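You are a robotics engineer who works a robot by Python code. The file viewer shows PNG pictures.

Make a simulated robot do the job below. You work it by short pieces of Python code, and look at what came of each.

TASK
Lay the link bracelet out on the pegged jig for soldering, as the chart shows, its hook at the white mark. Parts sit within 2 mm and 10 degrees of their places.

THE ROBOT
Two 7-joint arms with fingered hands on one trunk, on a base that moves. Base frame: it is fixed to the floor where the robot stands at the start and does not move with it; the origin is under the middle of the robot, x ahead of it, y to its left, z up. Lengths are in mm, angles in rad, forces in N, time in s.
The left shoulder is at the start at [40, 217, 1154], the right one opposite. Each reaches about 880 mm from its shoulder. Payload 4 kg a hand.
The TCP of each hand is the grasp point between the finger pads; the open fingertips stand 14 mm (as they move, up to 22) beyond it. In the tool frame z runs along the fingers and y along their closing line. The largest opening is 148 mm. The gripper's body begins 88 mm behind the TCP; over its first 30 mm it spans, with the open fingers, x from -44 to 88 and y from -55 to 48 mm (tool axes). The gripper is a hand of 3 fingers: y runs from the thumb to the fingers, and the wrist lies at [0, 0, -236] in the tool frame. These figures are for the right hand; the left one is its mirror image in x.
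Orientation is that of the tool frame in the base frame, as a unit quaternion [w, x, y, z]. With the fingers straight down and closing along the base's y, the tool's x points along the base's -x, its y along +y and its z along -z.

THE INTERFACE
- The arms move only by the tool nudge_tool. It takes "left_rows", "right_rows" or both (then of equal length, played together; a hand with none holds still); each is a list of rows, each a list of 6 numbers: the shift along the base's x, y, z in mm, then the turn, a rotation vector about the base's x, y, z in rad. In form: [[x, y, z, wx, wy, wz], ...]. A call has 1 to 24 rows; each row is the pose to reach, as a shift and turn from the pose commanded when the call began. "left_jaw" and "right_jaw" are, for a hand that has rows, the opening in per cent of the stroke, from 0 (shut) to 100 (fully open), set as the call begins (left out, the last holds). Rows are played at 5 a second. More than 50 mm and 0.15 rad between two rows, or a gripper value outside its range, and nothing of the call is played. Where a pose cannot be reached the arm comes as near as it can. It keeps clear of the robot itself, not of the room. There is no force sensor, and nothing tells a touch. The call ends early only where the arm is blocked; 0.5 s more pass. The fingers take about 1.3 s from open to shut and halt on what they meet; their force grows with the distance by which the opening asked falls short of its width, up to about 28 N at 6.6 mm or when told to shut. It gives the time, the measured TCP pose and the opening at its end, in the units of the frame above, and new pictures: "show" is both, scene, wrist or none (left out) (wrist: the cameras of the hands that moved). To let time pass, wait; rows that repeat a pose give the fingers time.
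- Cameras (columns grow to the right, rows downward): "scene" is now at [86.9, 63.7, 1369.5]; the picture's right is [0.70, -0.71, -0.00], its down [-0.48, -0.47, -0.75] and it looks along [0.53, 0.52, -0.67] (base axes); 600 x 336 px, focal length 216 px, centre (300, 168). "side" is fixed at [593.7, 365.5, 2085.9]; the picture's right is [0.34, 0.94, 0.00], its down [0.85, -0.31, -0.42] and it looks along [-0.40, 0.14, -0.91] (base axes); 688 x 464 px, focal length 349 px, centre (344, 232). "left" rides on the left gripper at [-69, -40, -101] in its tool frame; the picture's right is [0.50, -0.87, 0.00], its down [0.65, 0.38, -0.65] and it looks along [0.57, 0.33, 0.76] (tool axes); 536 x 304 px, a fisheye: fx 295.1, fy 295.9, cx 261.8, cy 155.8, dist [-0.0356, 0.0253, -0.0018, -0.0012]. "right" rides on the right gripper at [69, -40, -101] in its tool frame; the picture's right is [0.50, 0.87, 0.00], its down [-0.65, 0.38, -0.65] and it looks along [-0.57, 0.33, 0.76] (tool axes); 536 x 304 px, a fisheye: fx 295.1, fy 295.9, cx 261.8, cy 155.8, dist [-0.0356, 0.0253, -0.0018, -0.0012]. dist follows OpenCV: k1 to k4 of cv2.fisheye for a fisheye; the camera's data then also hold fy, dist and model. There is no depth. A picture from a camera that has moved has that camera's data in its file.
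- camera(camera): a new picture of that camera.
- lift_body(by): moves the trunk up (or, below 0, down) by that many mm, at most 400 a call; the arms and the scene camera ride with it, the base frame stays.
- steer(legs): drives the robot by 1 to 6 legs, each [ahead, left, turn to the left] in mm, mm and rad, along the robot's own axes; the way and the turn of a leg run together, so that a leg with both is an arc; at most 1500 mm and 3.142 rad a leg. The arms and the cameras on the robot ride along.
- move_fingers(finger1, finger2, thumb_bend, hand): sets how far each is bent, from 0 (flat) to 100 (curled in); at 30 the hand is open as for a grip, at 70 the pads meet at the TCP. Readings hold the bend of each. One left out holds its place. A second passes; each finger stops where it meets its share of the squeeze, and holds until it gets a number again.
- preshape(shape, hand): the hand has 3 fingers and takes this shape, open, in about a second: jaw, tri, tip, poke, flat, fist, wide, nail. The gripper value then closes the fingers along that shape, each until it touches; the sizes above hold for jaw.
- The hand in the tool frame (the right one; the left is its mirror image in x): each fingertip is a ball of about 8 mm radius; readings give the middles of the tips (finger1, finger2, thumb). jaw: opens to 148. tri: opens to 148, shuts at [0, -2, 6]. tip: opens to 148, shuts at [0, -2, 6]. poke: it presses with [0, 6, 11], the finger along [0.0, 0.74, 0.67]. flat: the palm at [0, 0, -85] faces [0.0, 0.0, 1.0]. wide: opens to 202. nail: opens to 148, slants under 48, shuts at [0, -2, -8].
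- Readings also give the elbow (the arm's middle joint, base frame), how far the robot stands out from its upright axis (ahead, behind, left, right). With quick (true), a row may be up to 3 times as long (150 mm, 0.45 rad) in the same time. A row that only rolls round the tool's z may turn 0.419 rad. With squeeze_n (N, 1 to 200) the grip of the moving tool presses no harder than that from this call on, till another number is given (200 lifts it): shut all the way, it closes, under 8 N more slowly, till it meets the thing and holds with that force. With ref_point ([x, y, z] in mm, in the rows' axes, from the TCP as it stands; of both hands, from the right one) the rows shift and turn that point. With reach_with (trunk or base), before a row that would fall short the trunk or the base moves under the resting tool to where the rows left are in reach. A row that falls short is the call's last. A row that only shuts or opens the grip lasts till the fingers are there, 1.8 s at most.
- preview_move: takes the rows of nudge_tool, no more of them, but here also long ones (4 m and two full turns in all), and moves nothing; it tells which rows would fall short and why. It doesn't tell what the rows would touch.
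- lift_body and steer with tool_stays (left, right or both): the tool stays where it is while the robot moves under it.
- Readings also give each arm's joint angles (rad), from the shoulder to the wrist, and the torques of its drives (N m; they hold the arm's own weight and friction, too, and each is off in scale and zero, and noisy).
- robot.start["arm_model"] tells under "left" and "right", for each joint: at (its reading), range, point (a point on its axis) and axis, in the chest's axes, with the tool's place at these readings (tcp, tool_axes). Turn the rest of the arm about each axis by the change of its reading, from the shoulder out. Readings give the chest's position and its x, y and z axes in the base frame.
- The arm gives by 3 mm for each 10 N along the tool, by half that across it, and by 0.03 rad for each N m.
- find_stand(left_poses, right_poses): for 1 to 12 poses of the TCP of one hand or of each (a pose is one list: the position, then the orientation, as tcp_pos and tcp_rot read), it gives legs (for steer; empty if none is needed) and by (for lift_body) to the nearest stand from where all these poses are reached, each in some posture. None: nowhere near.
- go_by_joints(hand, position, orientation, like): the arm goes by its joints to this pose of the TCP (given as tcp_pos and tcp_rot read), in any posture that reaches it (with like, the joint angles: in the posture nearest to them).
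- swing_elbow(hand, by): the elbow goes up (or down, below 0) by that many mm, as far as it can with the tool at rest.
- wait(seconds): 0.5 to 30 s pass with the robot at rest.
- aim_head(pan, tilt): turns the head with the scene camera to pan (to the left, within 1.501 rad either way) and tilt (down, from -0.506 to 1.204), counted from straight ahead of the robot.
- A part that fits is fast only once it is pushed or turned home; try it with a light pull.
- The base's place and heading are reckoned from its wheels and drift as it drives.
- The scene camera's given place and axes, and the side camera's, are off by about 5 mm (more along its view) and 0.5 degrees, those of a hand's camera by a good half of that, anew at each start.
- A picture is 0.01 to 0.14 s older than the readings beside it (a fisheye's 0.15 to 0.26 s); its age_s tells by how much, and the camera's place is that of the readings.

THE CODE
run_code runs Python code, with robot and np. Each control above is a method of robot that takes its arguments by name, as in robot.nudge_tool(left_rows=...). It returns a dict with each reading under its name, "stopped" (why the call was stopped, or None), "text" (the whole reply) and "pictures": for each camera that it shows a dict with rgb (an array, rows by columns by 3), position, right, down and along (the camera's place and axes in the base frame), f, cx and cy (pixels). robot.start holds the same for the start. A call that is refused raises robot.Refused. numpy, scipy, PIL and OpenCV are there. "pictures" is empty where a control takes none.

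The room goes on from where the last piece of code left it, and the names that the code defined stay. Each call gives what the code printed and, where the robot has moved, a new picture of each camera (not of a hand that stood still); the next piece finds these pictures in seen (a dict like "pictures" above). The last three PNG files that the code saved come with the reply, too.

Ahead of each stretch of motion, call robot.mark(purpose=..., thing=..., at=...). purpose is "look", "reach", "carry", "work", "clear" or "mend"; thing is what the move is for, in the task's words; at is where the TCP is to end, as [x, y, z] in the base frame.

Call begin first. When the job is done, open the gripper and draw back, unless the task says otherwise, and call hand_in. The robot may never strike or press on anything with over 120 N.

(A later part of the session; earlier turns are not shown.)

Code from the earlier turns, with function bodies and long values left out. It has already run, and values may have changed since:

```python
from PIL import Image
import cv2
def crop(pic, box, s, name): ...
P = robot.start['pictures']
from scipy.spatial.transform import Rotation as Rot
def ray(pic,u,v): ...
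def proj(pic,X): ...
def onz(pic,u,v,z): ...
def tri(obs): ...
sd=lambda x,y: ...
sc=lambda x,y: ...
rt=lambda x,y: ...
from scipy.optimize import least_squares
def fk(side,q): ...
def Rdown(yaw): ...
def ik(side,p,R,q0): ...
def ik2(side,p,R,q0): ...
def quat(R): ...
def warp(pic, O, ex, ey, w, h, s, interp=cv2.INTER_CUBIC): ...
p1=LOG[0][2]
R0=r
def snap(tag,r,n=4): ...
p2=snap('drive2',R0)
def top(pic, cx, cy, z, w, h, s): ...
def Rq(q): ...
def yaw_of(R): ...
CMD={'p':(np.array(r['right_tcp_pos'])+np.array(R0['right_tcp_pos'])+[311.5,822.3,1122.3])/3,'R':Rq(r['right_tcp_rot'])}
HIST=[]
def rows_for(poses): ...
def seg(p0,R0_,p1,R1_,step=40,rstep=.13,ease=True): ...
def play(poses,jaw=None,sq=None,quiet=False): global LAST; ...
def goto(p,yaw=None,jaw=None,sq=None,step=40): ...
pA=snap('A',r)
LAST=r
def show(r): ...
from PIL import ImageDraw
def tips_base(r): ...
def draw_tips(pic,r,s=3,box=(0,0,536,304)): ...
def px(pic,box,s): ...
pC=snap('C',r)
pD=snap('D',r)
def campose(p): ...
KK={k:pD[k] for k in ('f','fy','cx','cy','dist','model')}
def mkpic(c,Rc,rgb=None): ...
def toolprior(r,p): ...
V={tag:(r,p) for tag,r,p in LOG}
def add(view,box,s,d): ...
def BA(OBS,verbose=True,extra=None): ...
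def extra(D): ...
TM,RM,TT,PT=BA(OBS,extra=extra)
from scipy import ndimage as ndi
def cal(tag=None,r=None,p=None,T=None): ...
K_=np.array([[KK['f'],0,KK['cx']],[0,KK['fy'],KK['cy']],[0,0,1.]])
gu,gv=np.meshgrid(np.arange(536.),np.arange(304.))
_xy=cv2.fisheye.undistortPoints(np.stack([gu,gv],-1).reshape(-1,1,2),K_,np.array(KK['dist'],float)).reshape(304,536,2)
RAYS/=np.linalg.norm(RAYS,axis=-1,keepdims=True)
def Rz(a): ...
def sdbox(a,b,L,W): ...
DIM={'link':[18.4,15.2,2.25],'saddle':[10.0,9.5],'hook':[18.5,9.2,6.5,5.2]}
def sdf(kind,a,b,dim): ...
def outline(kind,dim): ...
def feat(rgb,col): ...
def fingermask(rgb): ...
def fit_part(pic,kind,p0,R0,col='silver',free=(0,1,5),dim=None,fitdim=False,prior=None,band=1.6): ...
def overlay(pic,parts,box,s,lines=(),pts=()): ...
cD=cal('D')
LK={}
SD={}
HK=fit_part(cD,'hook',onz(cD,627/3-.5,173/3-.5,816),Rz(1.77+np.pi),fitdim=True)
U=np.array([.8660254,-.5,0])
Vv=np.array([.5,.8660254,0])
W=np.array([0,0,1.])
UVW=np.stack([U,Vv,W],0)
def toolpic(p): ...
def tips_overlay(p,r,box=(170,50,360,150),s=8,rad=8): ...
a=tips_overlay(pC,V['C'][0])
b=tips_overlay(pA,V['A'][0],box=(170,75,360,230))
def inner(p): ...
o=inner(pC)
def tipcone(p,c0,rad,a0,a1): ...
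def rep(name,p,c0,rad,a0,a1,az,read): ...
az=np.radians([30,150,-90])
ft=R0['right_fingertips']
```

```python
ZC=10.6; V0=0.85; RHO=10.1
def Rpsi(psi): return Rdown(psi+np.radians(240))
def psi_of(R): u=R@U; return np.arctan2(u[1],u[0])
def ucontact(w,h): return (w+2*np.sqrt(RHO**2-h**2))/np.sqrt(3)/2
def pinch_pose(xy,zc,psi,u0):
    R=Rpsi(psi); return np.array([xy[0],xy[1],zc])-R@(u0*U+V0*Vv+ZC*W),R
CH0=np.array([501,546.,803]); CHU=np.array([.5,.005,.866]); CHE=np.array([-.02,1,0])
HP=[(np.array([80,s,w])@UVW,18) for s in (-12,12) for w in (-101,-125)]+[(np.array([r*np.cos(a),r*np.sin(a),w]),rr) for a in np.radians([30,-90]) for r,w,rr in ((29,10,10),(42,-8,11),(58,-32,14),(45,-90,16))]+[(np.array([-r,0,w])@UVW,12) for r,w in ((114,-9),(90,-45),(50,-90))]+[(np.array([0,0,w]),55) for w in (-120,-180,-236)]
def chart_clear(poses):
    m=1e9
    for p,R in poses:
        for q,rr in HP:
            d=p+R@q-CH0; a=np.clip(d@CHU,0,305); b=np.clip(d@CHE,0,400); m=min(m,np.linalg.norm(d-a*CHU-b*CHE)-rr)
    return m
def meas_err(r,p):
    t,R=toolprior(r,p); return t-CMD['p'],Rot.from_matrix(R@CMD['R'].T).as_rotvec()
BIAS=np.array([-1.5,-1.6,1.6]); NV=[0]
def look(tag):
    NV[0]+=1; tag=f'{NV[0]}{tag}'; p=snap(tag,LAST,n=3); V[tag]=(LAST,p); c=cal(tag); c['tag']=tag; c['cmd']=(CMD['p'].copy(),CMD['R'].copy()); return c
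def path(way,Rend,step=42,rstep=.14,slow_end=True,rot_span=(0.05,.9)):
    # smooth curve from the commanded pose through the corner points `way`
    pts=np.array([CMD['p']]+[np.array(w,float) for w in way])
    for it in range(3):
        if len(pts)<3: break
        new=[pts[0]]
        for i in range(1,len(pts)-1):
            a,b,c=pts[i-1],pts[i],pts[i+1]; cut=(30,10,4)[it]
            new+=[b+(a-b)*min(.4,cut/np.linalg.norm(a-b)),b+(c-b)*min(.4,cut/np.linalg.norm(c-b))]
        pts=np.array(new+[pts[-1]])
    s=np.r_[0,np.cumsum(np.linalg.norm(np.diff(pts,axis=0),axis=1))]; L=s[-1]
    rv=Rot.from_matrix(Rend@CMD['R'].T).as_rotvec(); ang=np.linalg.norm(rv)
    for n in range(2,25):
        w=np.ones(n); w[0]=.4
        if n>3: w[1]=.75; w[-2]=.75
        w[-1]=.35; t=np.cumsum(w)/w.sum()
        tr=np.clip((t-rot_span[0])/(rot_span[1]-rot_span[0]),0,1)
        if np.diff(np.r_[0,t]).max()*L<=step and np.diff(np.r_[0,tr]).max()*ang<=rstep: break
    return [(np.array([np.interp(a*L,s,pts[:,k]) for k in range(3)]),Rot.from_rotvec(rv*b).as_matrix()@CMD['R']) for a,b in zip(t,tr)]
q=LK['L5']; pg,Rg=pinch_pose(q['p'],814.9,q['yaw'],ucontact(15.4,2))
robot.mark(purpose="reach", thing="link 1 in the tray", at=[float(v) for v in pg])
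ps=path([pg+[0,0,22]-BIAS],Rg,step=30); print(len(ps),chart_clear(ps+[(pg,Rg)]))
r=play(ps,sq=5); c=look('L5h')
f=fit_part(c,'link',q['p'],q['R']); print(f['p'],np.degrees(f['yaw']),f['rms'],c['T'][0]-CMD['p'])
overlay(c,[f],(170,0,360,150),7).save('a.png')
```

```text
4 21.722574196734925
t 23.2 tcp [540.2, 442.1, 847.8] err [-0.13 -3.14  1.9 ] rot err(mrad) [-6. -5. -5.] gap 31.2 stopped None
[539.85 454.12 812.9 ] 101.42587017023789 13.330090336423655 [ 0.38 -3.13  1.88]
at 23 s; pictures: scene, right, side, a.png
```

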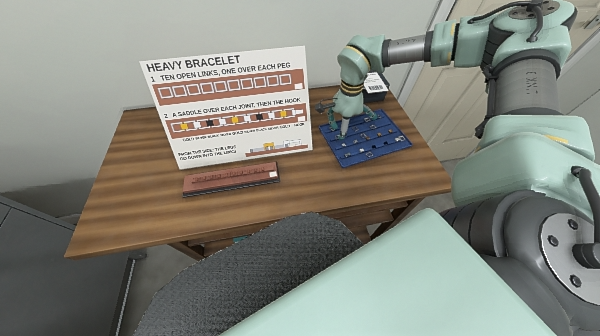

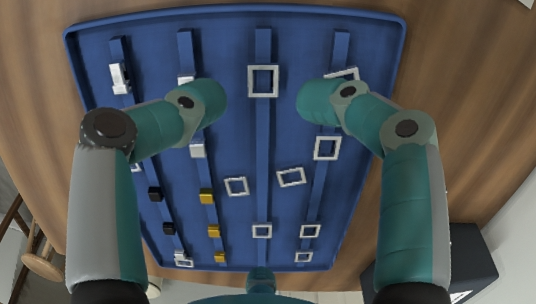

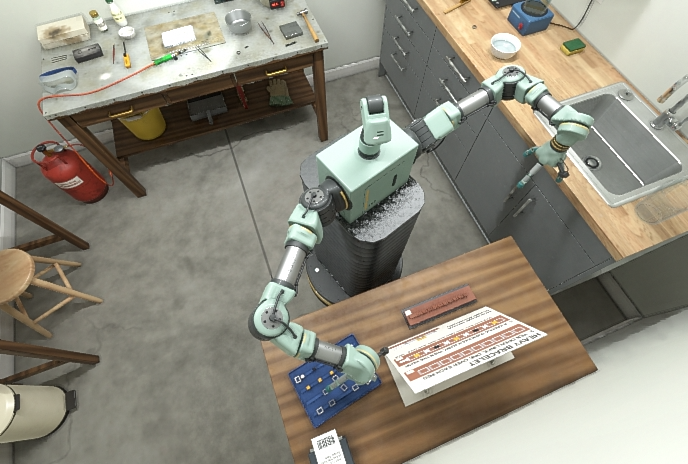

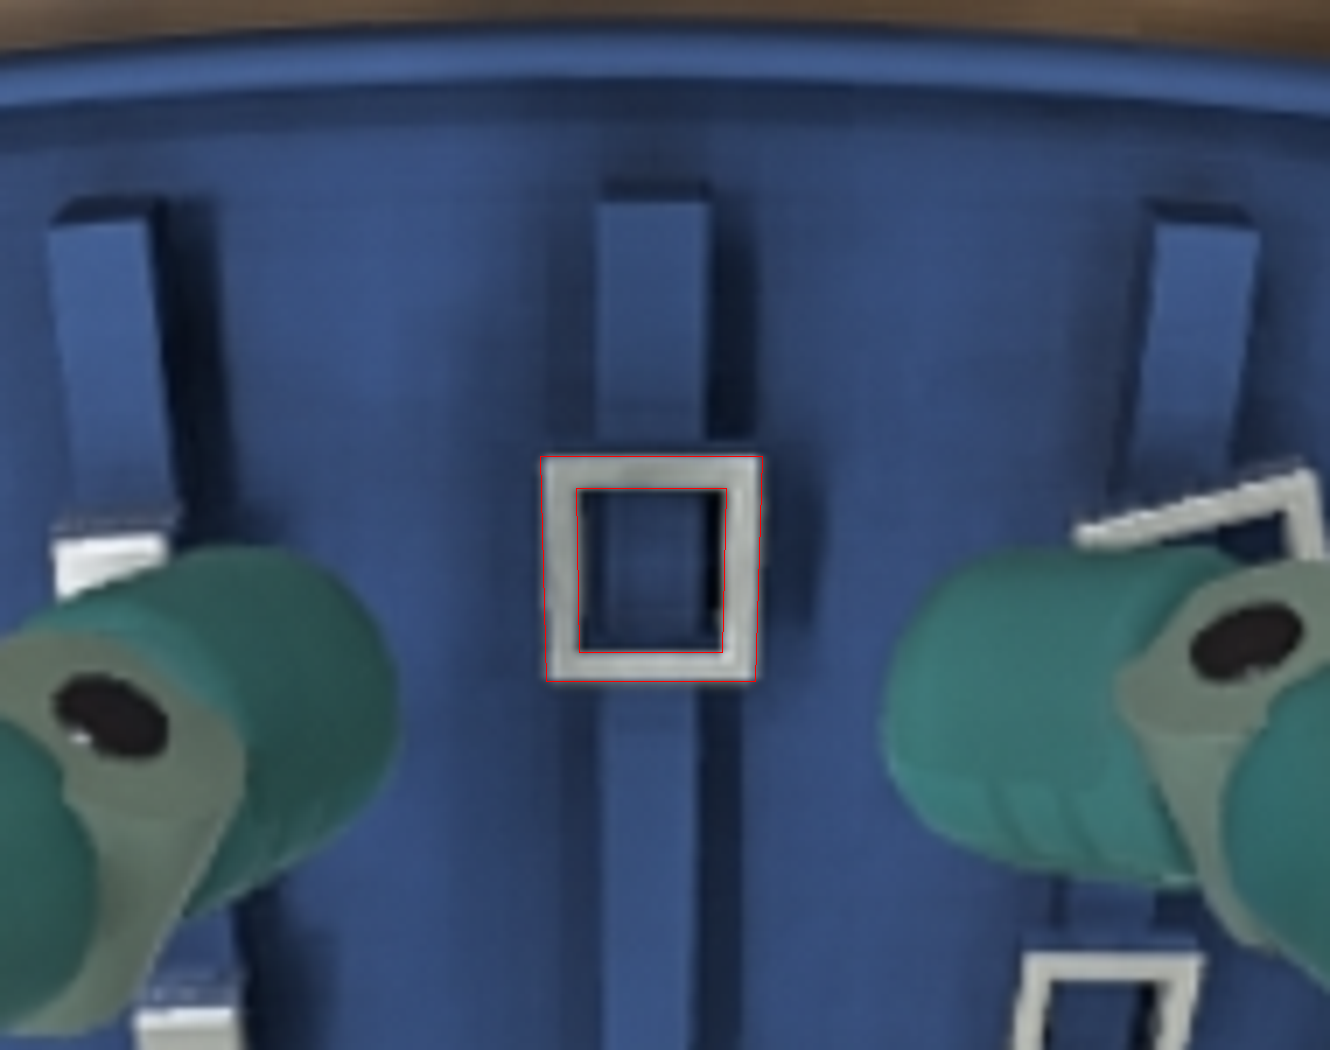

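```python
cE=c
def refine_pose(c,parts,z_sd=.7,verbose=True):
    # camera pose from parts whose places are known
    t0,R0_=c['T']; obs=[]
    for q in parts:
        uv=proj(c,q['p'])[0]
        if not(8<uv[0]<528 and 8<uv[1]<296): continue
        o=outline(q['kind'],q['dim'])[0][:4]*1.15; cu=proj(c,q['p']+o@q['R'].T)
        if (cu<1).any() or (cu[:,0]>534).any() or (cu[:,1]>302).any(): continue
        fm=ndi.binary_dilation(ndi.binary_fill_holes(fingermask(c['rgb'])|HANDMASK),iterations=2)
        if fm[cu[:,1].astype(int),cu[:,0].astype(int)].any(): continue
        f=fit_part(c,q['kind'],q['p'],q['R'],col=q.get('col','silver'),free=(0,1))
        if f['rms']<26 and np.linalg.norm(f['p']-q['p'])<4.5: obs.append((q['p'],proj(c,f['p'])[0]))
    if not obs: return c
    X=np.array([o[0] for o in obs]); uv=np.array([o[1] for o in obs])
    def T(x): return t0+x[:3],Rot.from_rotvec(x[3:]/1000).as_matrix()@R0_
    def f(x):
        t,R=T(x); return np.r_[(proj(mkpic(t+R@TM,R@RM),X)-uv).ravel()/.3,x/[1.3,1.3,z_sd,3,3,3]]
    s=least_squares(f,np.zeros(6),loss='soft_l1')
    if verbose: print('pose fix',s.x,'n',len(obs),'rms px',round(float(np.sqrt(np.mean(s.fun[:-6]**2))*.3),2))
    d=dict(c); d.update(cal(r=None,p=c,T=T(s.x))); return d
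hm=np.zeros((304,536),np.uint8)
cv2.fillPoly(hm,[np.array(z,np.int32) for z in ([[60,304],[72,110],[160,85],[210,72],[235,100],[190,155],[140,170],[155,304]],[[476,304],[452,150],[440,105],[360,72],[300,72],[290,110],[345,140],[380,165],[368,304]],[[235,304],[240,258],[283,258],[288,304]])],1)
HANDMASK=hm>0
cE2=refine_pose(cE,[LK[k] for k in ('L5','L2','L7','L6')]+[SD['S2'],HK])
for k,(u,v,z,yaw) in dict(L4=(291,177,807,.3),L3=(310,231,812.9,1.77),L10=(304,257,812.9,1.77)).items():
    LK[k]=fit_part(cE2,'link',onz(cE2,u,v,z),Rz(yaw)); q=LK[k]; print(k,q['p'],round(np.degrees(q['yaw']),1),round(q['rms'],1))
TA=np.radians(101.5); TE=np.array([np.cos(TA),np.sin(TA),0]); TN=np.array([np.sin(TA),-np.cos(TA),0])
TO=np.array([498.8,446.0,816])
def tray_xy(p): return np.array([(p-TO)@TE,(p-TO)@TN])
for k,q in list(LK.items())+list(SD.items())+[('H',HK)]: print(k,tray_xy(q['p']))
def topE(c,z,s=5): return warp(c,TO*[1,1,0]+[0,0,z]+TE*50+TN*115,-TE,-TN,280,200,s)
Image.fromarray(topE(cE2,812.9)).save('a.png')
```

```text
pose fix [-2.26  0.05  0.84 -1.91  0.34  2.17] n 3 rms px 0.15
L4 [572.18 383.47 807.  ] 26.9 17.9
L3 [602.82 330.31 812.9 ] 101.5 13.6
L10 [611.54 286.42 812.9 ] 101.5 15.1
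L5 [-0.13 39.56]
L1 [-0.18 81.95]
L2 [-44.72  79.06]
L7 [-85.98  21.18]
L9 [-63.08 -57.07]
L6 [-133.66   39.38]
L8 [-195.46  -39.58]
L4 [-75.9   59.44]
L3 [-134.11   78.87]
L10 [-178.85   78.66]
S1 [ 0.04 -0.03]
S2 [-44.45  -0.11]
S3 [-43.82 -39.6 ]
G1 [-88.19   0.09]
G2 [-131.41    0.06]
G3 [-175.83   -0.07]
B1 [-86.04 -37.8 ]
B2 [-129.65  -37.51]
S4 [-177.93  -39.76]
H [  6.61 -39.41]
at 23 s; pictures: a.png
```

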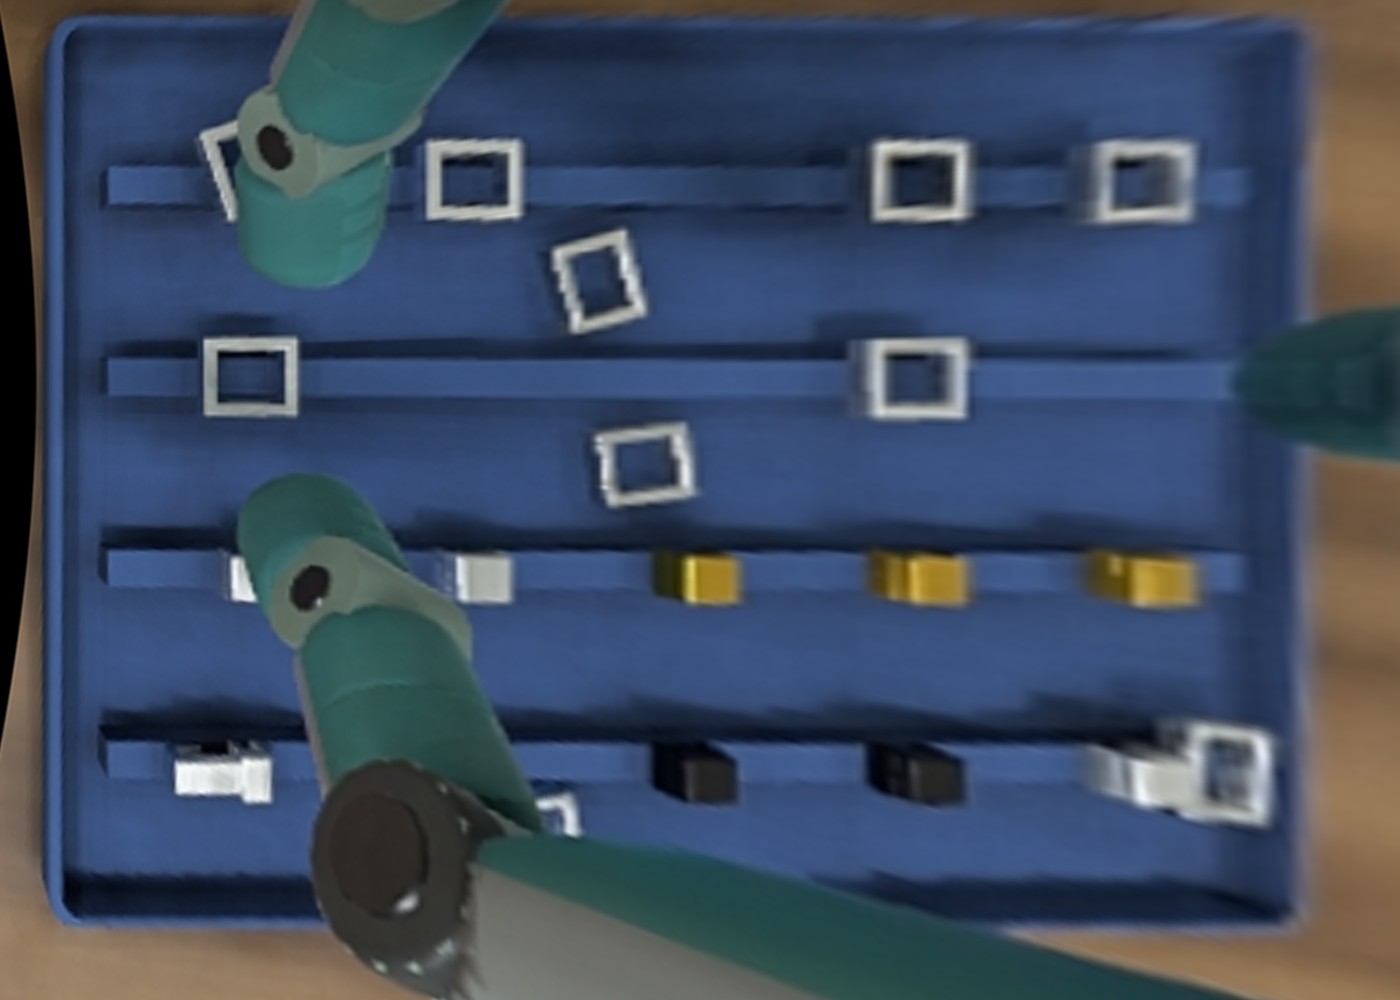

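```python
for k,e,n in (('S1',0,0),('S2',-44.5,0),('S3',-44.5,-39.5),('G1',-89,0),('G2',-133.5,0),('G3',-178,0),('B1',-89,-39.5),('B2',-133.5,-39.5),('S4',-178,-39.5)):
    SD[k].update(p=TO+TE*e+TN*n,R=Rz(TA),yaw=TA,dim=np.array(DIM['saddle']))
for q in LK.values(): q['dim']=np.array(DIM['link'])
def fingers(b1=None,bt=None,b2=None):
    global LAST
    kw={}
    if b1 is not None: kw['finger1']=b1
    if bt is not None: kw['thumb_bend']=bt
    if b2 is not None: kw['finger2']=b2
    LAST=robot.move_fingers(hand='right',**kw); r=LAST
    t=np.array(r['right_fingertips'])@UVW.T
    print('t',r['time'],'bend',r['right_bend'],'gap',r['right_finger_gap'],'f1',t[0],'th',t[2],r['stopped']); return r
def to_meas(c,p,R,tilt=False):
    # commanded pose that takes the hand from its pose in picture c to (p,R)
    t,Rt=c['T']; rv=Rot.from_matrix(R@Rt.T).as_rotvec()
    if not tilt: rv[:2]=0
    return c['cmd'][0]+p-t, Rot.from_rotvec(rv).as_matrix()@c['cmd'][1]
def tips_mid(c):
    o=inner(c); X=[]
    for u,v in o:
        cc,d=ray(toolpic(c),u,v); X.append(UVW@(cc+d*(ZC-cc[2])/d[2]))
    return np.array(X)
def in_tool(c,f):
    t,R=c['T']; ax=UVW@R.T@f['R'][:,0]; return UVW@R.T@(f['p']-t),np.degrees(np.arctan2(-ax[1],ax[0]))
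fingers(63,63)
f=fit_part(cE2,'link',LK['L5']['p'],LK['L5']['R'])
pg,Rg=pinch_pose(f['p'],814.9,f['yaw'],ucontact(15.4,2))
p,R=to_meas(cE2,pg,Rg,tilt=True); print(p-CMD['p'])
d=p-CMD['p']
r=play([(p+[0,0,14],R),(p+[0,0,6],R),(p+[0,0,1.5],R),(p,R)]); c=look('L5g')
print(np.array(r['right_fingertips'])@UVW.T, tips_mid(c))
c=refine_pose(c,[LK[k] for k in ('L5','L2','L7','L6','L4')]+[SD['S2'],HK])
f=fit_part(c,'link',f['p'],f['R']); print(in_tool(c,f),c['T'][0],pg)
overlay(c,[f],(170,30,360,160),7).save('a.png')
```

```text
t 24.1 bend [62.0, 2.0, 63.0] gap 22.8 f1 [10.29 19.57  5.7 ] th [ 10.39 -17.79   5.7 ] None
[  0.39   1.41 -23.12]
t 25.5 tcp [540.4, 444.0, 825.8] err [-0.32 -2.65  3.02] rot err(mrad) [-6. -1. -2.] gap 21.7 stopped None
[[  10.11   18.89    5.2 ]
 [-111.56    0.02  -13.7 ]
 [  10.39  -17.79    5.7 ]] [[ 22.32  23.13  10.6 ]
 [  6.54 -33.39  10.6 ]]
pose fix [-0.02  0.02  0.81 -4.5   0.55  3.63] n 5 rms px 0.15
(array([ 9.73, -0.5 , 13.66]), np.float64(0.04340051603873835)) [540.2  444.29 826.57] [538.84 443.57 825.5 ]
at 25 s; pictures: scene, right, side, a.png
```

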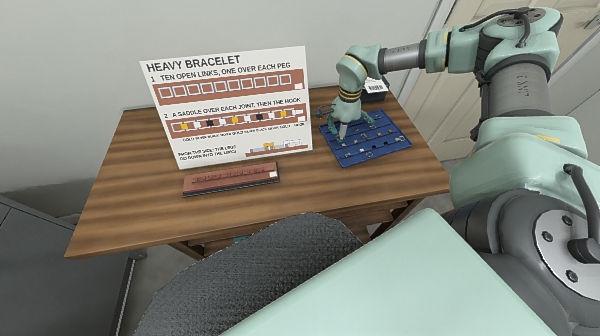

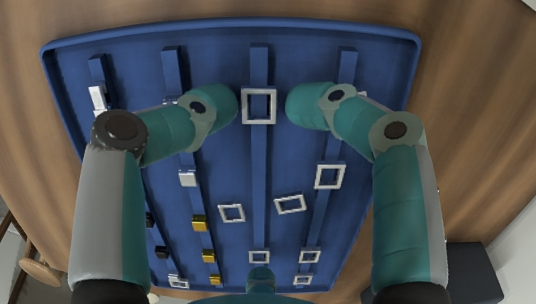

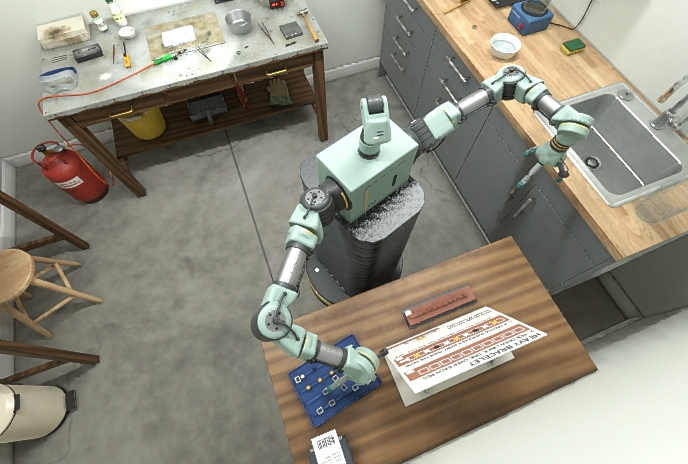

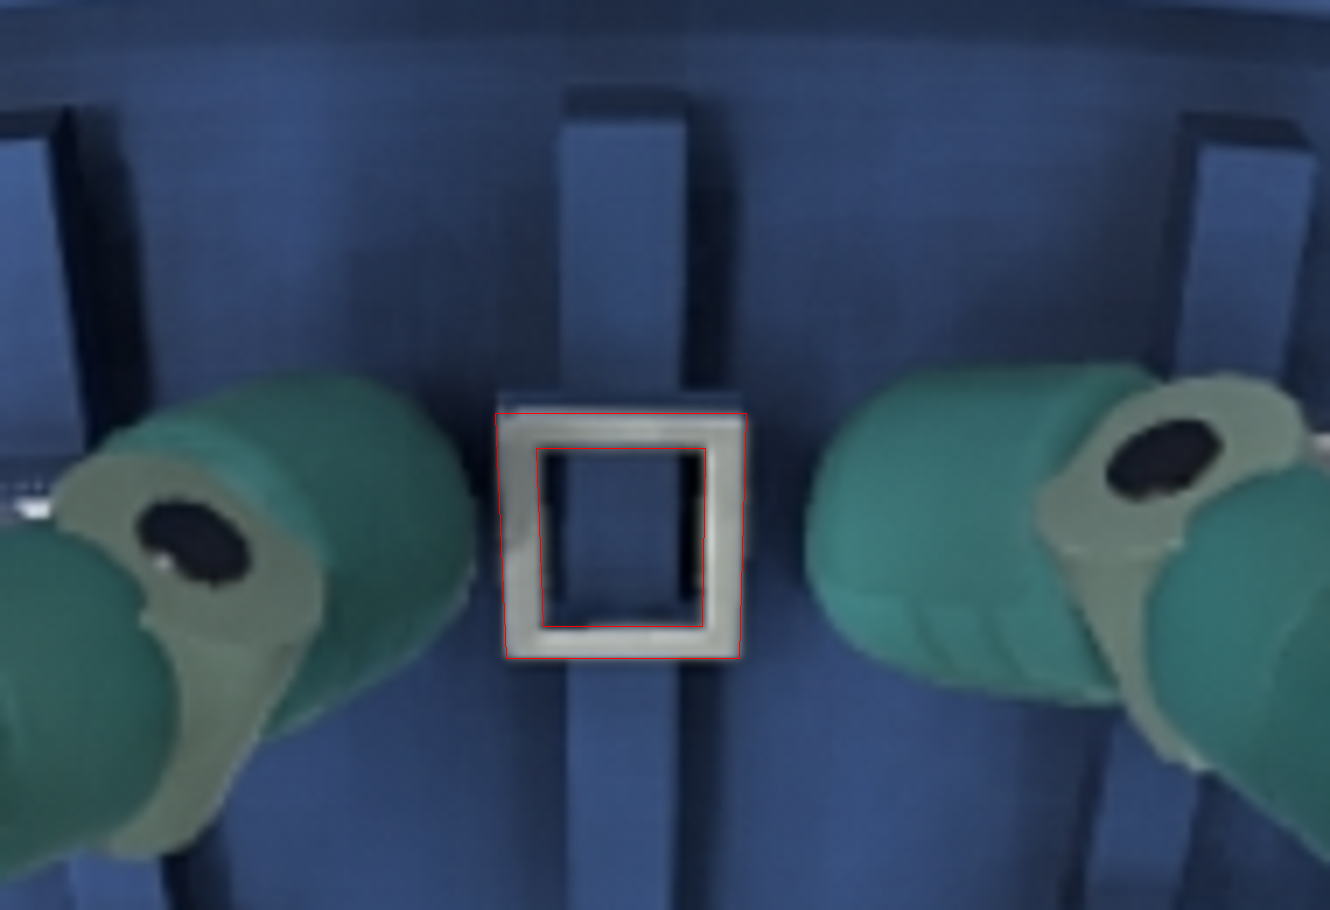

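```python
cg=c
fingers(67.5,67.5)
c=look('L5c'); c=refine_pose(c,[LK[k] for k in ('L2','L7','L6','L4')]+[SD['S2'],HK])
f=fit_part(c,'link',f['p'],f['R']); print(in_tool(c,f),f['rms'])
overlay(c,[f],(200,55,330,155),10).save('a.png')
```

```text
t 26.6 bend [65.0, 2.0, 66.0] gap 12.6 f1 [ 8.17 14.65  5.5 ] th [  7.2  -13.28   5.7 ] None
pose fix [-0.02 -0.24  0.31 -2.41  1.38  1.15] n 4 rms px 0.16
(array([ 9.76,  0.77, 13.21]), np.float64(0.31044654320751824)) 16.792543838230483
at 27 s; pictures: scene, right, side, a.png
```

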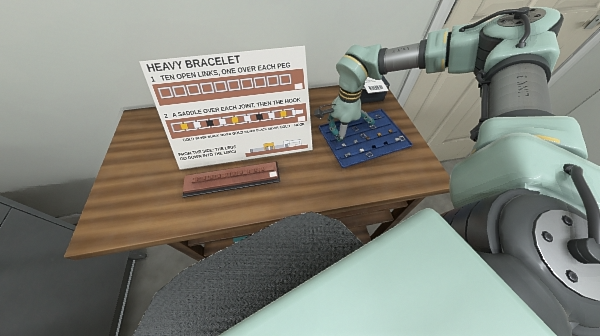

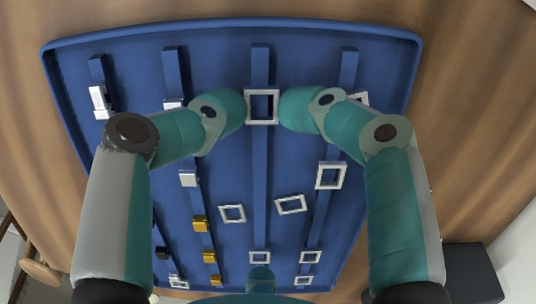

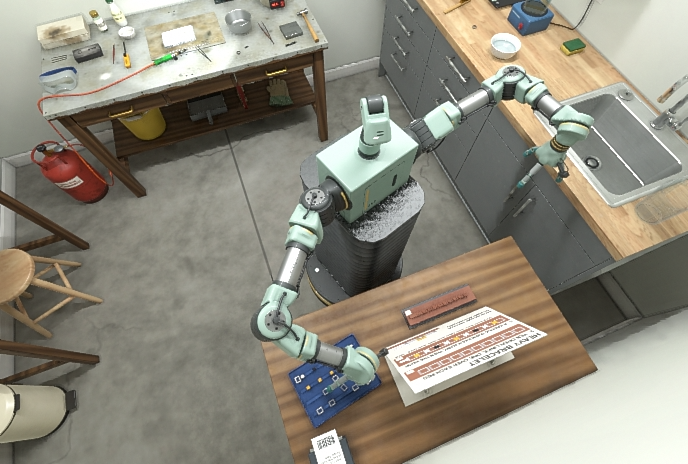

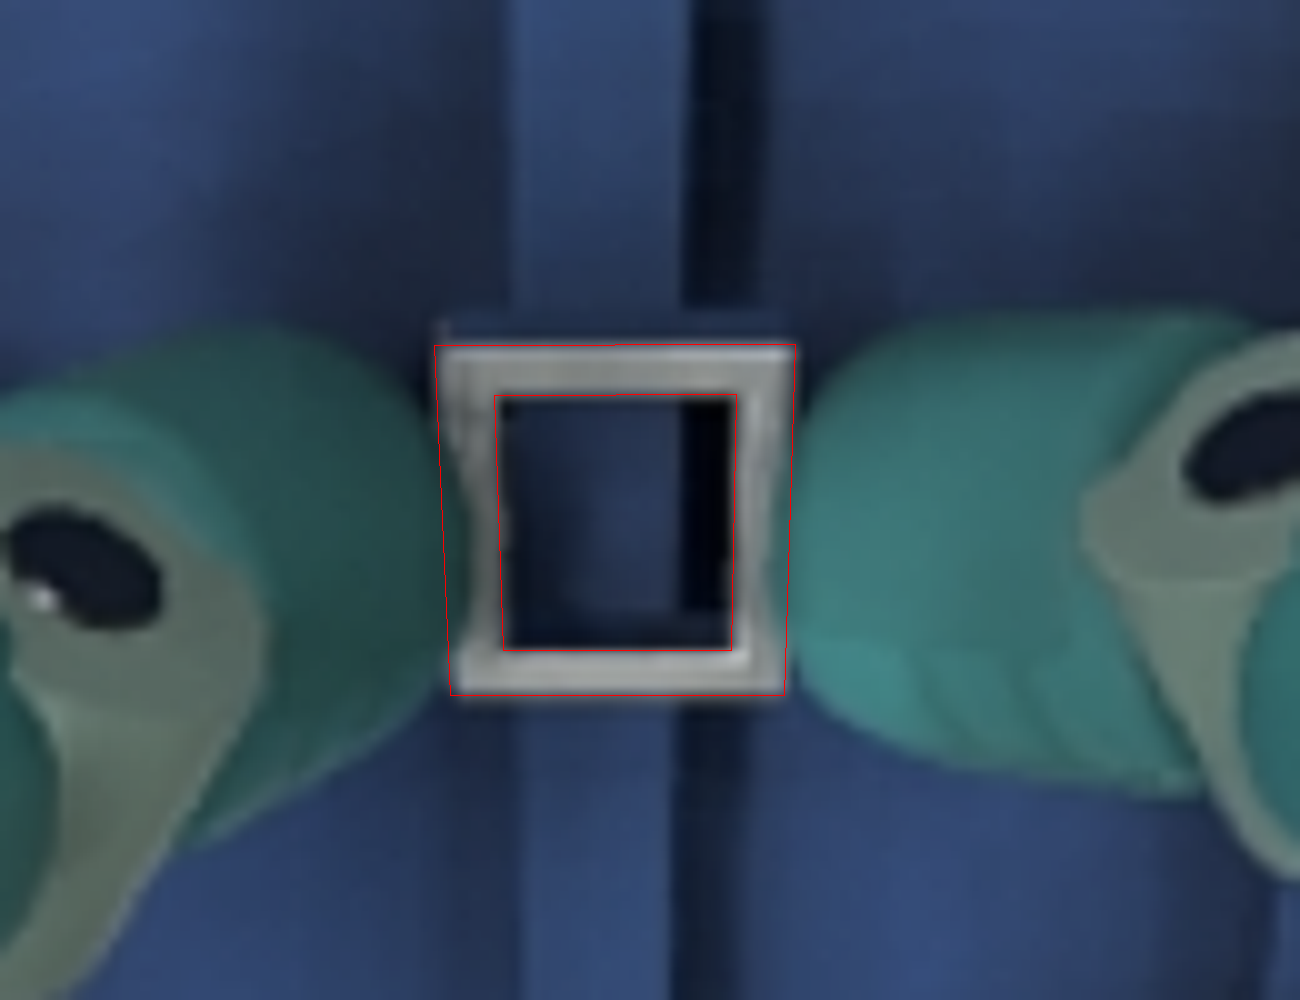

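```python
JA=np.arctan2(PT['p7'][1]-PT['p0'][1],PT['p7'][0]-PT['p0'][0]); JE=np.array([np.cos(JA),np.sin(JA),0]); JN=np.array([np.sin(JA),-np.cos(JA),0]); PITCH=20.87
J0=np.mean([PT['p%d'%i]-JE*PITCH*i for i in range(8)],0); J0[2]=822.6
def jp(e,n=0,h=0): return J0+JE*e+JN*n+[0,0,h]
def jxy(p): return np.array([(p-J0)@JE,(p-J0)@JN,p[2]-J0[2]])
print(np.degrees(JA),J0,{k:jxy(PT[k]).round(1).tolist() for k in ('b0','b1','b2','b3','r0','r1','w0','w1','w2','w3')})
def held_from(c,f):
    t,R=c['T']; return dict(f,p=R.T@(f['p']-t),R=R.T@f['R'])
def held_at(c,H):
    t,R=c['T']; return dict(H,p=t+R@H['p'],R=R@H['R'])
def tool_for(H,p,yaw):
    # upright tool pose that brings the held part to p, yaw
    R=Rpsi(np.pi/2); a=R@H['R'][:,0]; d=yaw-np.arctan2(a[1],a[0])
    d=(d+np.pi/2)%np.pi-np.pi/2 if H['kind']!='hook' else (d+np.pi)%(2*np.pi)-np.pi
    R=Rz(d)@R; return np.array(p)-R@H['p'],R
HELD=held_from(c,f)
pt,Rt_=tool_for(HELD,jp(9*PITCH,0,3.5),JA); print(pt)
robot.mark(purpose="carry", thing="link 1 to the far peg of the jig", at=[float(v) for v in pt])
p=CMD['p'].copy(); R=CMD['R']
r=play([(p+[0,0,6],R),(p+[0,0,14],R),(p+[0,0,24],R)]); c=look('L5l')
h=held_at(c,HELD); f=fit_part(c,'link',h['p'],h['R']); print(in_tool(c,f),f['rms'],r['right_fingertips'])
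f6=fit_part(c,'link',h['p'],h['R'],free=(0,1,2,3,4,5)); print(in_tool(c,f6),f6['rms'],np.degrees(Rot.from_matrix(f6['R']@f['R'].T).as_rotvec()))
overlay(c,[f],(200,55,330,155),10).save('a.png')
```

```text
91.63066023598317 [434.61 709.39 822.6 ] {'b0': [-39.0, 27.0, -8.4], 'b1': [-39.9, -27.3, -8.5], 'b2': [229.0, 27.6, -8.4], 'b3': [228.8, -27.6, -8.4], 'r0': [-31.1, 5.7, 0.0], 'r1': [-31.0, -6.0, 0.0], 'w0': [-37.3, -9.0, -7.4], 'w1': [-37.4, -25.5, -7.4], 'w2': [-17.0, -25.3, -7.4], 'w3': [-17.1, -9.4, -7.4]}
[428.72 887.37 839.31]
t 27.8 tcp [538.8, 444.0, 847.6] err [-1.92 -2.65  0.82] rot err(mrad) [-6. -1. -5.] gap 8.6 stopped None
(array([ 8.46,  2.56, 13.21]), np.float64(-22.764716025380437)) 28.701372832789538 [[10.8, 6.8, 7.0], [-96.6, 55.8, -13.7], [0.9, -14.2, 5.4]]
(array([ 29.26,  -1.78, -19.04]), np.float64(-61.51849455426987)) 33.09205591444319 [-13.55  50.5  -47.97]
at 28 s; pictures: scene, right, side, a.png
```

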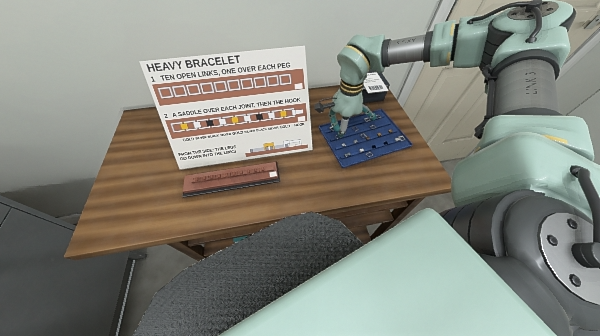

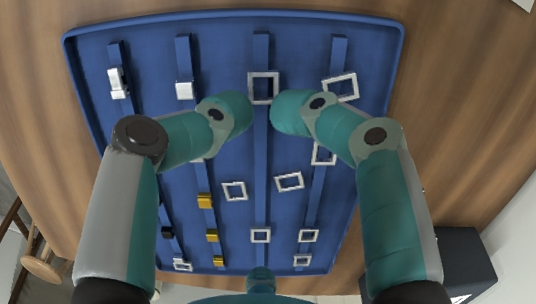

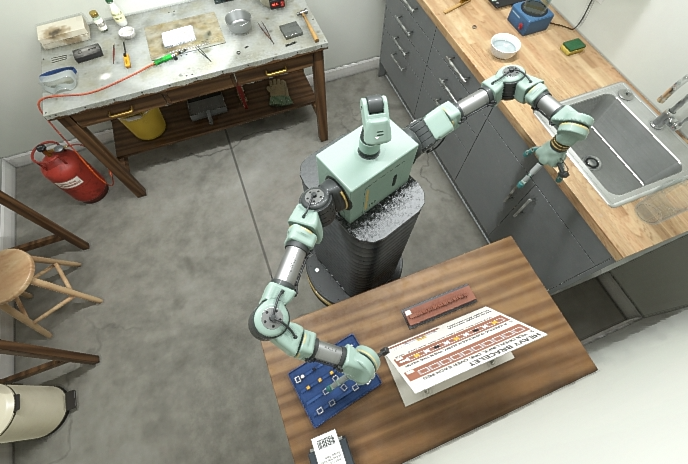

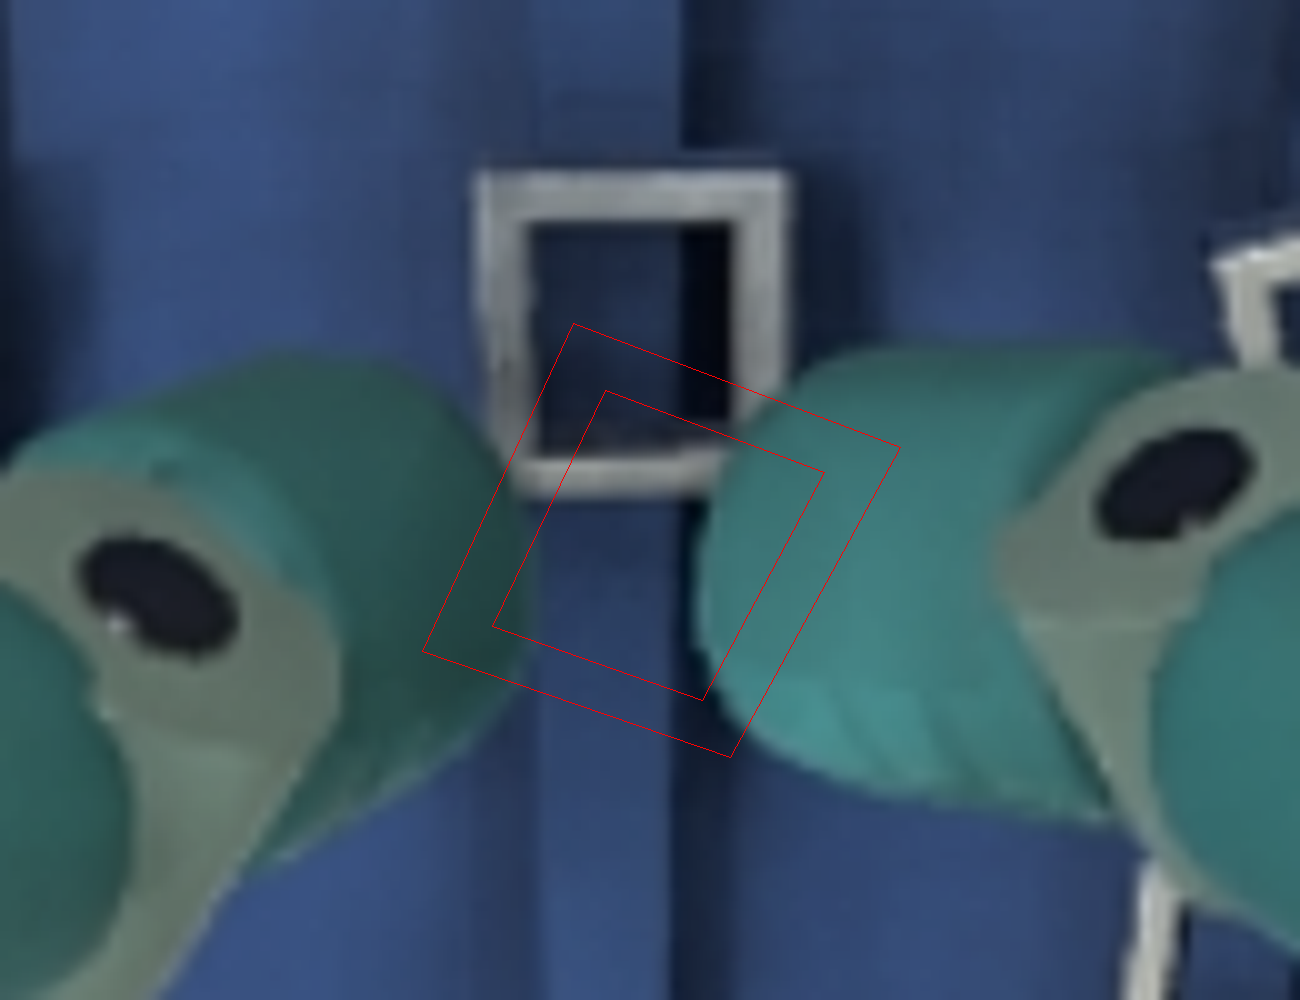

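```python
robot.mark(purpose="mend", thing="link 1, gripped anew and deeper", at=[540,444,823])
c=refine_pose(c,[LK[k] for k in ('L2','L7','L6','L4','L3')]+[SD['S1'],SD['S2'],HK])
f=fit_part(c,'link',LK['L5']['p'],LK['L5']['R']); print(f['p'],np.degrees(f['yaw']),f['rms'],c['T'][0]); LK['L5']=f
fingers(63,63)
pg,Rg=pinch_pose(f['p'],812.3,f['yaw'],9.8)
p,R=to_meas(c,pg,Rg); p[2]-=1.2; print(p-CMD['p'])
r=play([(p+[0,0,14],R),(p+[0,0,6],R),(p+[0,0,1.5],R),(p,R)]); c=look('L5g2')
print(np.array(r['right_fingertips'])@UVW.T, r['right_joint torques'], HIST[-3][2]['right_joint torques'])
c=refine_pose(c,[LK[k] for k in ('L5','L2','L7','L6','L4')]+[SD['S2'],HK])
f=fit_part(c,'link',f['p'],f['R']); print(in_tool(c,f),c['T'][0],pg,c['T'][0]-CMD['p'])
a=overlay(c,[f],(200,55,330,155),6); b=overlay(cg,[],(200,55,330,155),6)
Image.fromarray(np.hstack([np.array(b),np.array(a)])).save('a.png')
```

```text
pose fix [ 0.16  0.25  0.3  -0.83  0.61  2.76] n 4 rms px 0.11
[539.42 452.87 812.9 ] 102.90271131152043 15.743483380732952 [539.76 444.3  847.14]
t 29.1 bend [64.0, 2.0, 63.0] gap 19.5 f1 [ 9.62 17.33  5.7 ] th [ 10.87 -17.63   6.2 ] None
[  1.02  -1.18 -25.44]
t 30.3 tcp [540.4, 444.1, 822.3] err [-1.34 -1.37  0.96] rot err(mrad) [-7.  0.  0.] gap 20.9 stopped None
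[[  10.7    18.07    7.3 ]
 [-111.56    0.02  -13.7 ]
 [  10.87  -17.63    6.2 ]] [13.59, -1.42, 5.65, -0.68, -0.2, -0.15, 0.05] [13.29, -1.48, 5.73, -0.26, -0.15, -0.13, 0.04]
pose fix [ 0.63 -0.96  2.52 -0.42  1.74  0.72] n 3 rms px 0.13
(array([ 9.55,  0.55, 11.29]), np.float64(0.13708789375857147)) [541.11 443.53 824.17] [540.78 443.13 822.9 ] [-0.64 -1.95  2.83]
at 30 s; pictures: scene, right, side, a.png
```

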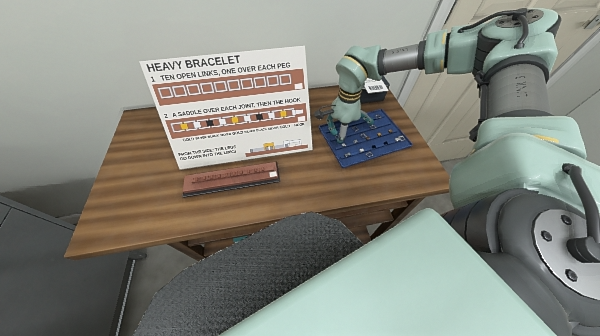

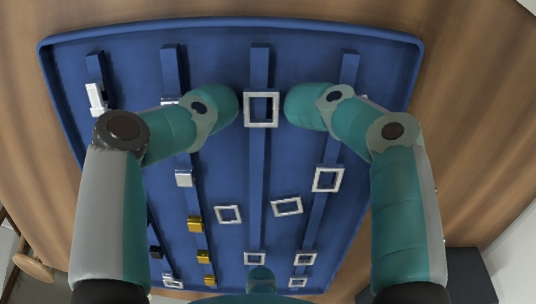

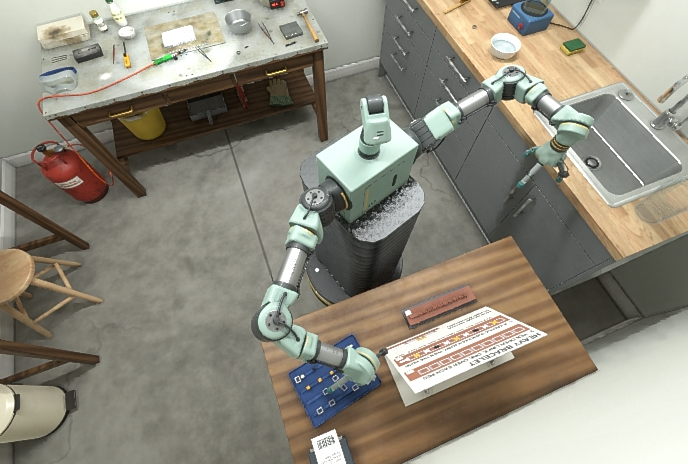

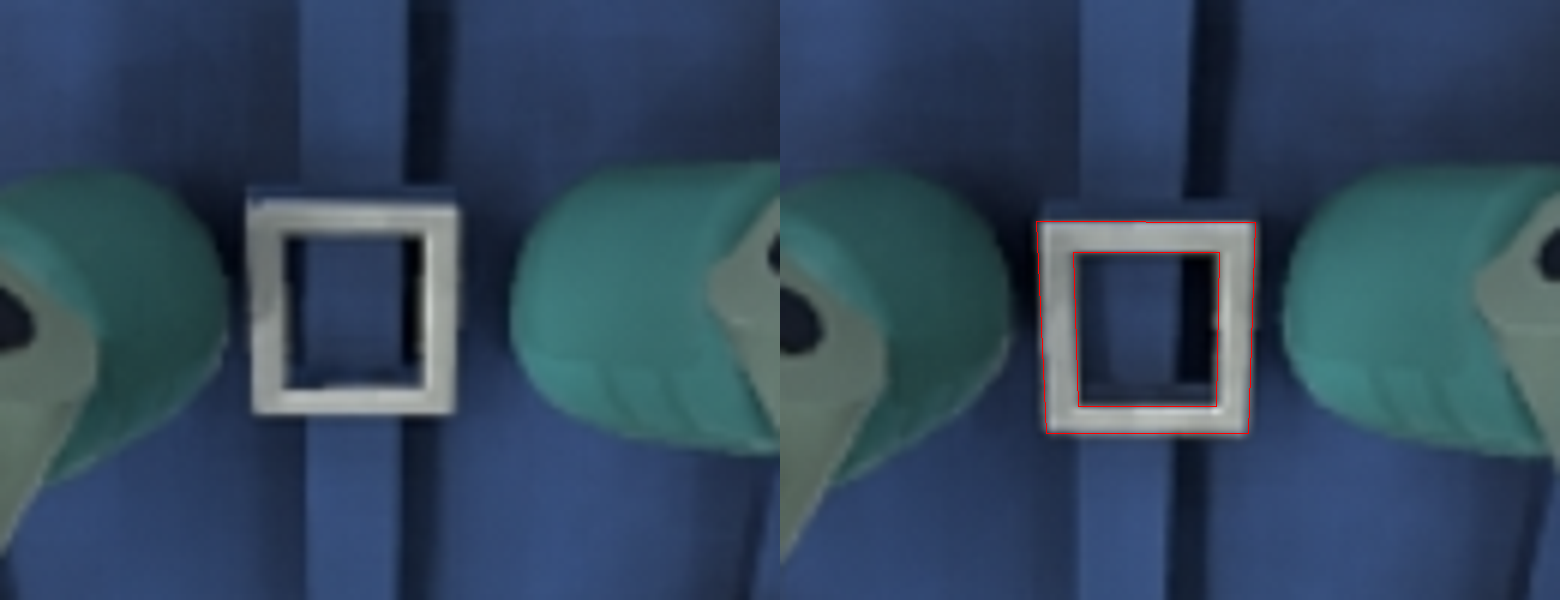

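```python
cg2=c
def flow(a,b,box):
    x0,y0,x1,y1=box; A=cv2.cvtColor(a['rgb'],cv2.COLOR_RGB2GRAY).astype(np.float32); B=cv2.cvtColor(b['rgb'],cv2.COLOR_RGB2GRAY).astype(np.float32)
    M=np.float32([[1,0,x0],[0,1,y0]])
    try: cc,M=cv2.findTransformECC(A[y0:y1,x0:x1],B,M,cv2.MOTION_TRANSLATION,(3,100,1e-5),None,1)
    except cv2.error: return None
    return np.array([M[0,2]-x0,M[1,2]-y0])
p=CMD['p']-[0,0,3]; R=CMD['R']
r=play([(p,R)]); c=look('L5g3')
print('thumb cap',flow(cg2,c,(185,96,212,118)),'f1 cap',flow(cg2,c,(322,86,348,106)),'knuckles',flow(cg2,c,(100,115,140,145)),flow(cg2,c,(375,118,410,145)),'link',flow(cg2,c,(241,88,281,130)))
print(np.array(r['right_fingertips'])@UVW.T, r['right_joint torques'])
c=refine_pose(c,[LK[k] for k in ('L5','L2','L7','L6','L4','L3')]+[SD['S2'],SD['G1'],HK],z_sd=2)
f=fit_part(c,'link',f['p'],f['R']); print(in_tool(c,f),c['T'][0],c['T'][0]-CMD['p'])
a=overlay(c,[f],(200,55,330,155),6); b=overlay(cg2,[],(200,55,330,155),6)
Image.fromarray(np.hstack([np.array(b),np.array(a)])).save('a.png')
```

```text
t 31.1 tcp [540.8, 443.5, 821.3] err [-0.94 -1.97  2.96] rot err(mrad) [-7.  0.  0.] gap 20.9 stopped None
thumb cap [ 0.01 -0.03] f1 cap [-0.06 -0.04] knuckles [0.06 0.06] [-0.07  0.  ] link [-1.02  3.84]
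[[  11.05   17.46    6.  ]
 [-111.56    0.02  -13.7 ]
 [  10.87  -17.63    6.2 ]] [13.54, -2.15, 5.7, -0.63, -0.11, 0.0, 0.03]
pose fix [ 0.46 -0.47  0.62 -1.95  1.92  2.06] n 6 rms px 0.15
(array([9.37, 0.11, 8.3 ]), np.float64(-0.09586665024765519)) [541.45 443.78 821.19] [-0.29 -1.69  2.85]
at 31 s; pictures: scene, side, a.png
```

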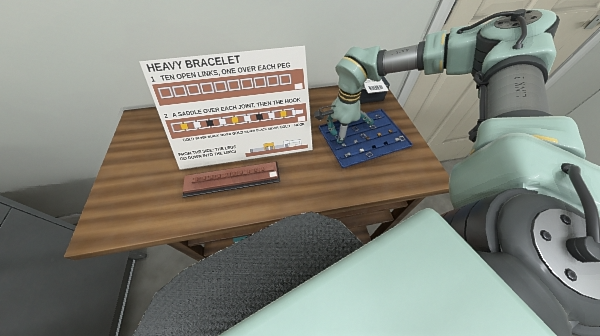

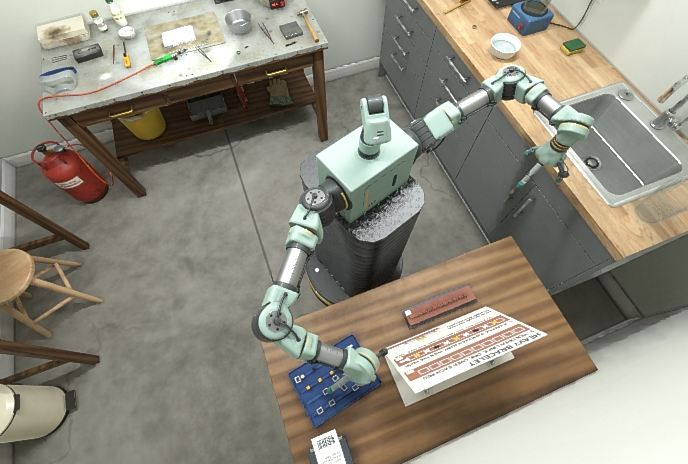

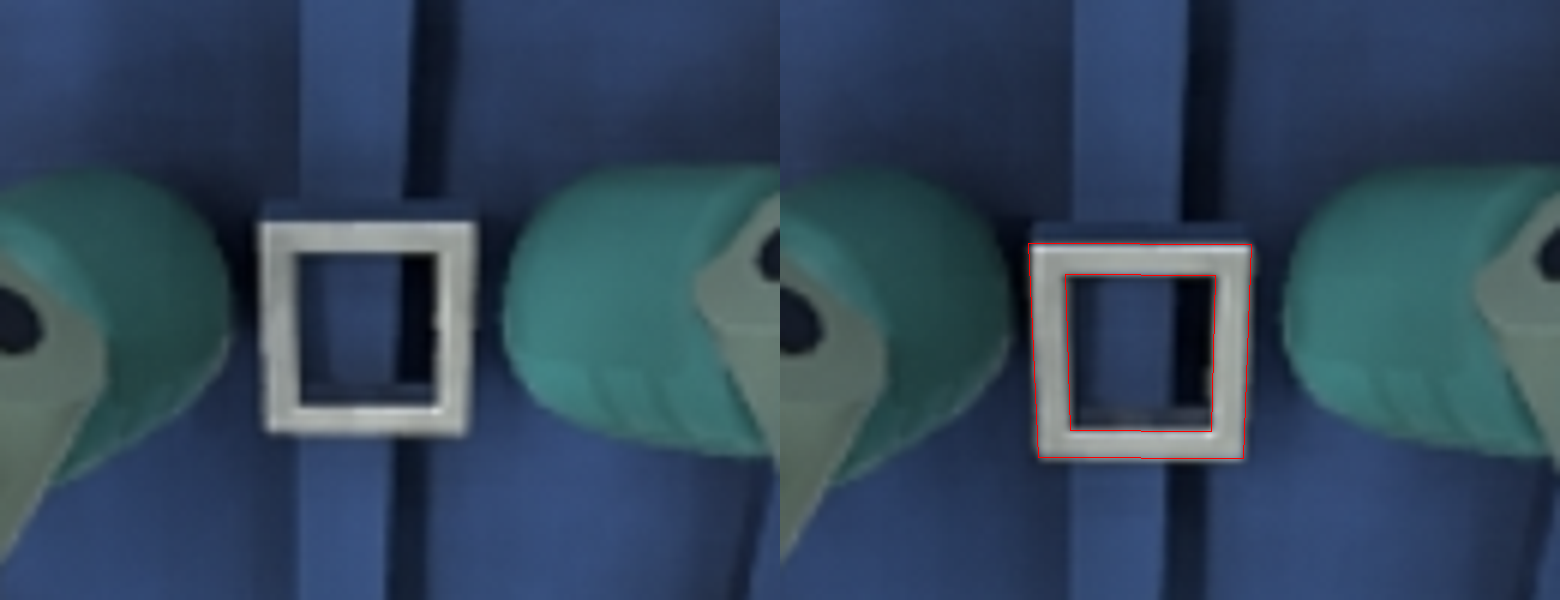

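```python
cg3=c
fingers(68,68)
c=look('L5c2'); c=refine_pose(c,[LK[k] for k in ('L2','L7','L6','L4','L3')]+[SD['S2'],SD['G1'],HK],z_sd=2)
f=fit_part(c,'link',f['p'],f['R']); print(in_tool(c,f),f['rms']); HELD=held_from(c,f); cc=c
a=overlay(c,[f],(200,55,330,155),6)
robot.mark(purpose="carry", thing="link 1 to the far peg of the jig", at=[float(v) for v in pt])
p=CMD['p'].copy(); R=CMD['R']
r=play([(p+[0,0,6],R),(p+[0,0,14],R),(p+[0,0,24],R)]); c=look('L5l2')
h=held_at(c,HELD); f=fit_part(c,'link',h['p'],h['R']); print(in_tool(c,f),f['rms'],np.array(r['right_fingertips'])@UVW.T)
b=overlay(c,[f],(200,55,330,155),6)
Image.fromarray(np.hstack([np.array(a),np.array(b)])).save('a.png')
```

```text
t 32.6 bend [64.0, 2.0, 67.0] gap 14.0 f1 [ 7.76 15.56  7.3 ] th [  7.48 -13.35   7.6 ] None
pose fix [-0.41  0.35  1.26 -1.89  2.03  2.78] n 5 rms px 0.15
(array([8.07, 1.56, 8.55]), np.float64(1.1152047081951006)) 14.014030715847364
t 34.0 tcp [540.8, 441.6, 843.6] err [-0.94 -3.87  1.26] rot err(mrad) [-7.  0.  0.] gap 13.6 stopped None
(array([9.39, 2.3 , 8.55]), np.float64(7.779620996399648)) 18.817984845656774 [[   9.73   16.35    8.5 ]
 [-111.56    0.02  -13.7 ]
 [   7.97  -13.41    7.3 ]]
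at 34 s; pictures: scene, right, side, a.png
```

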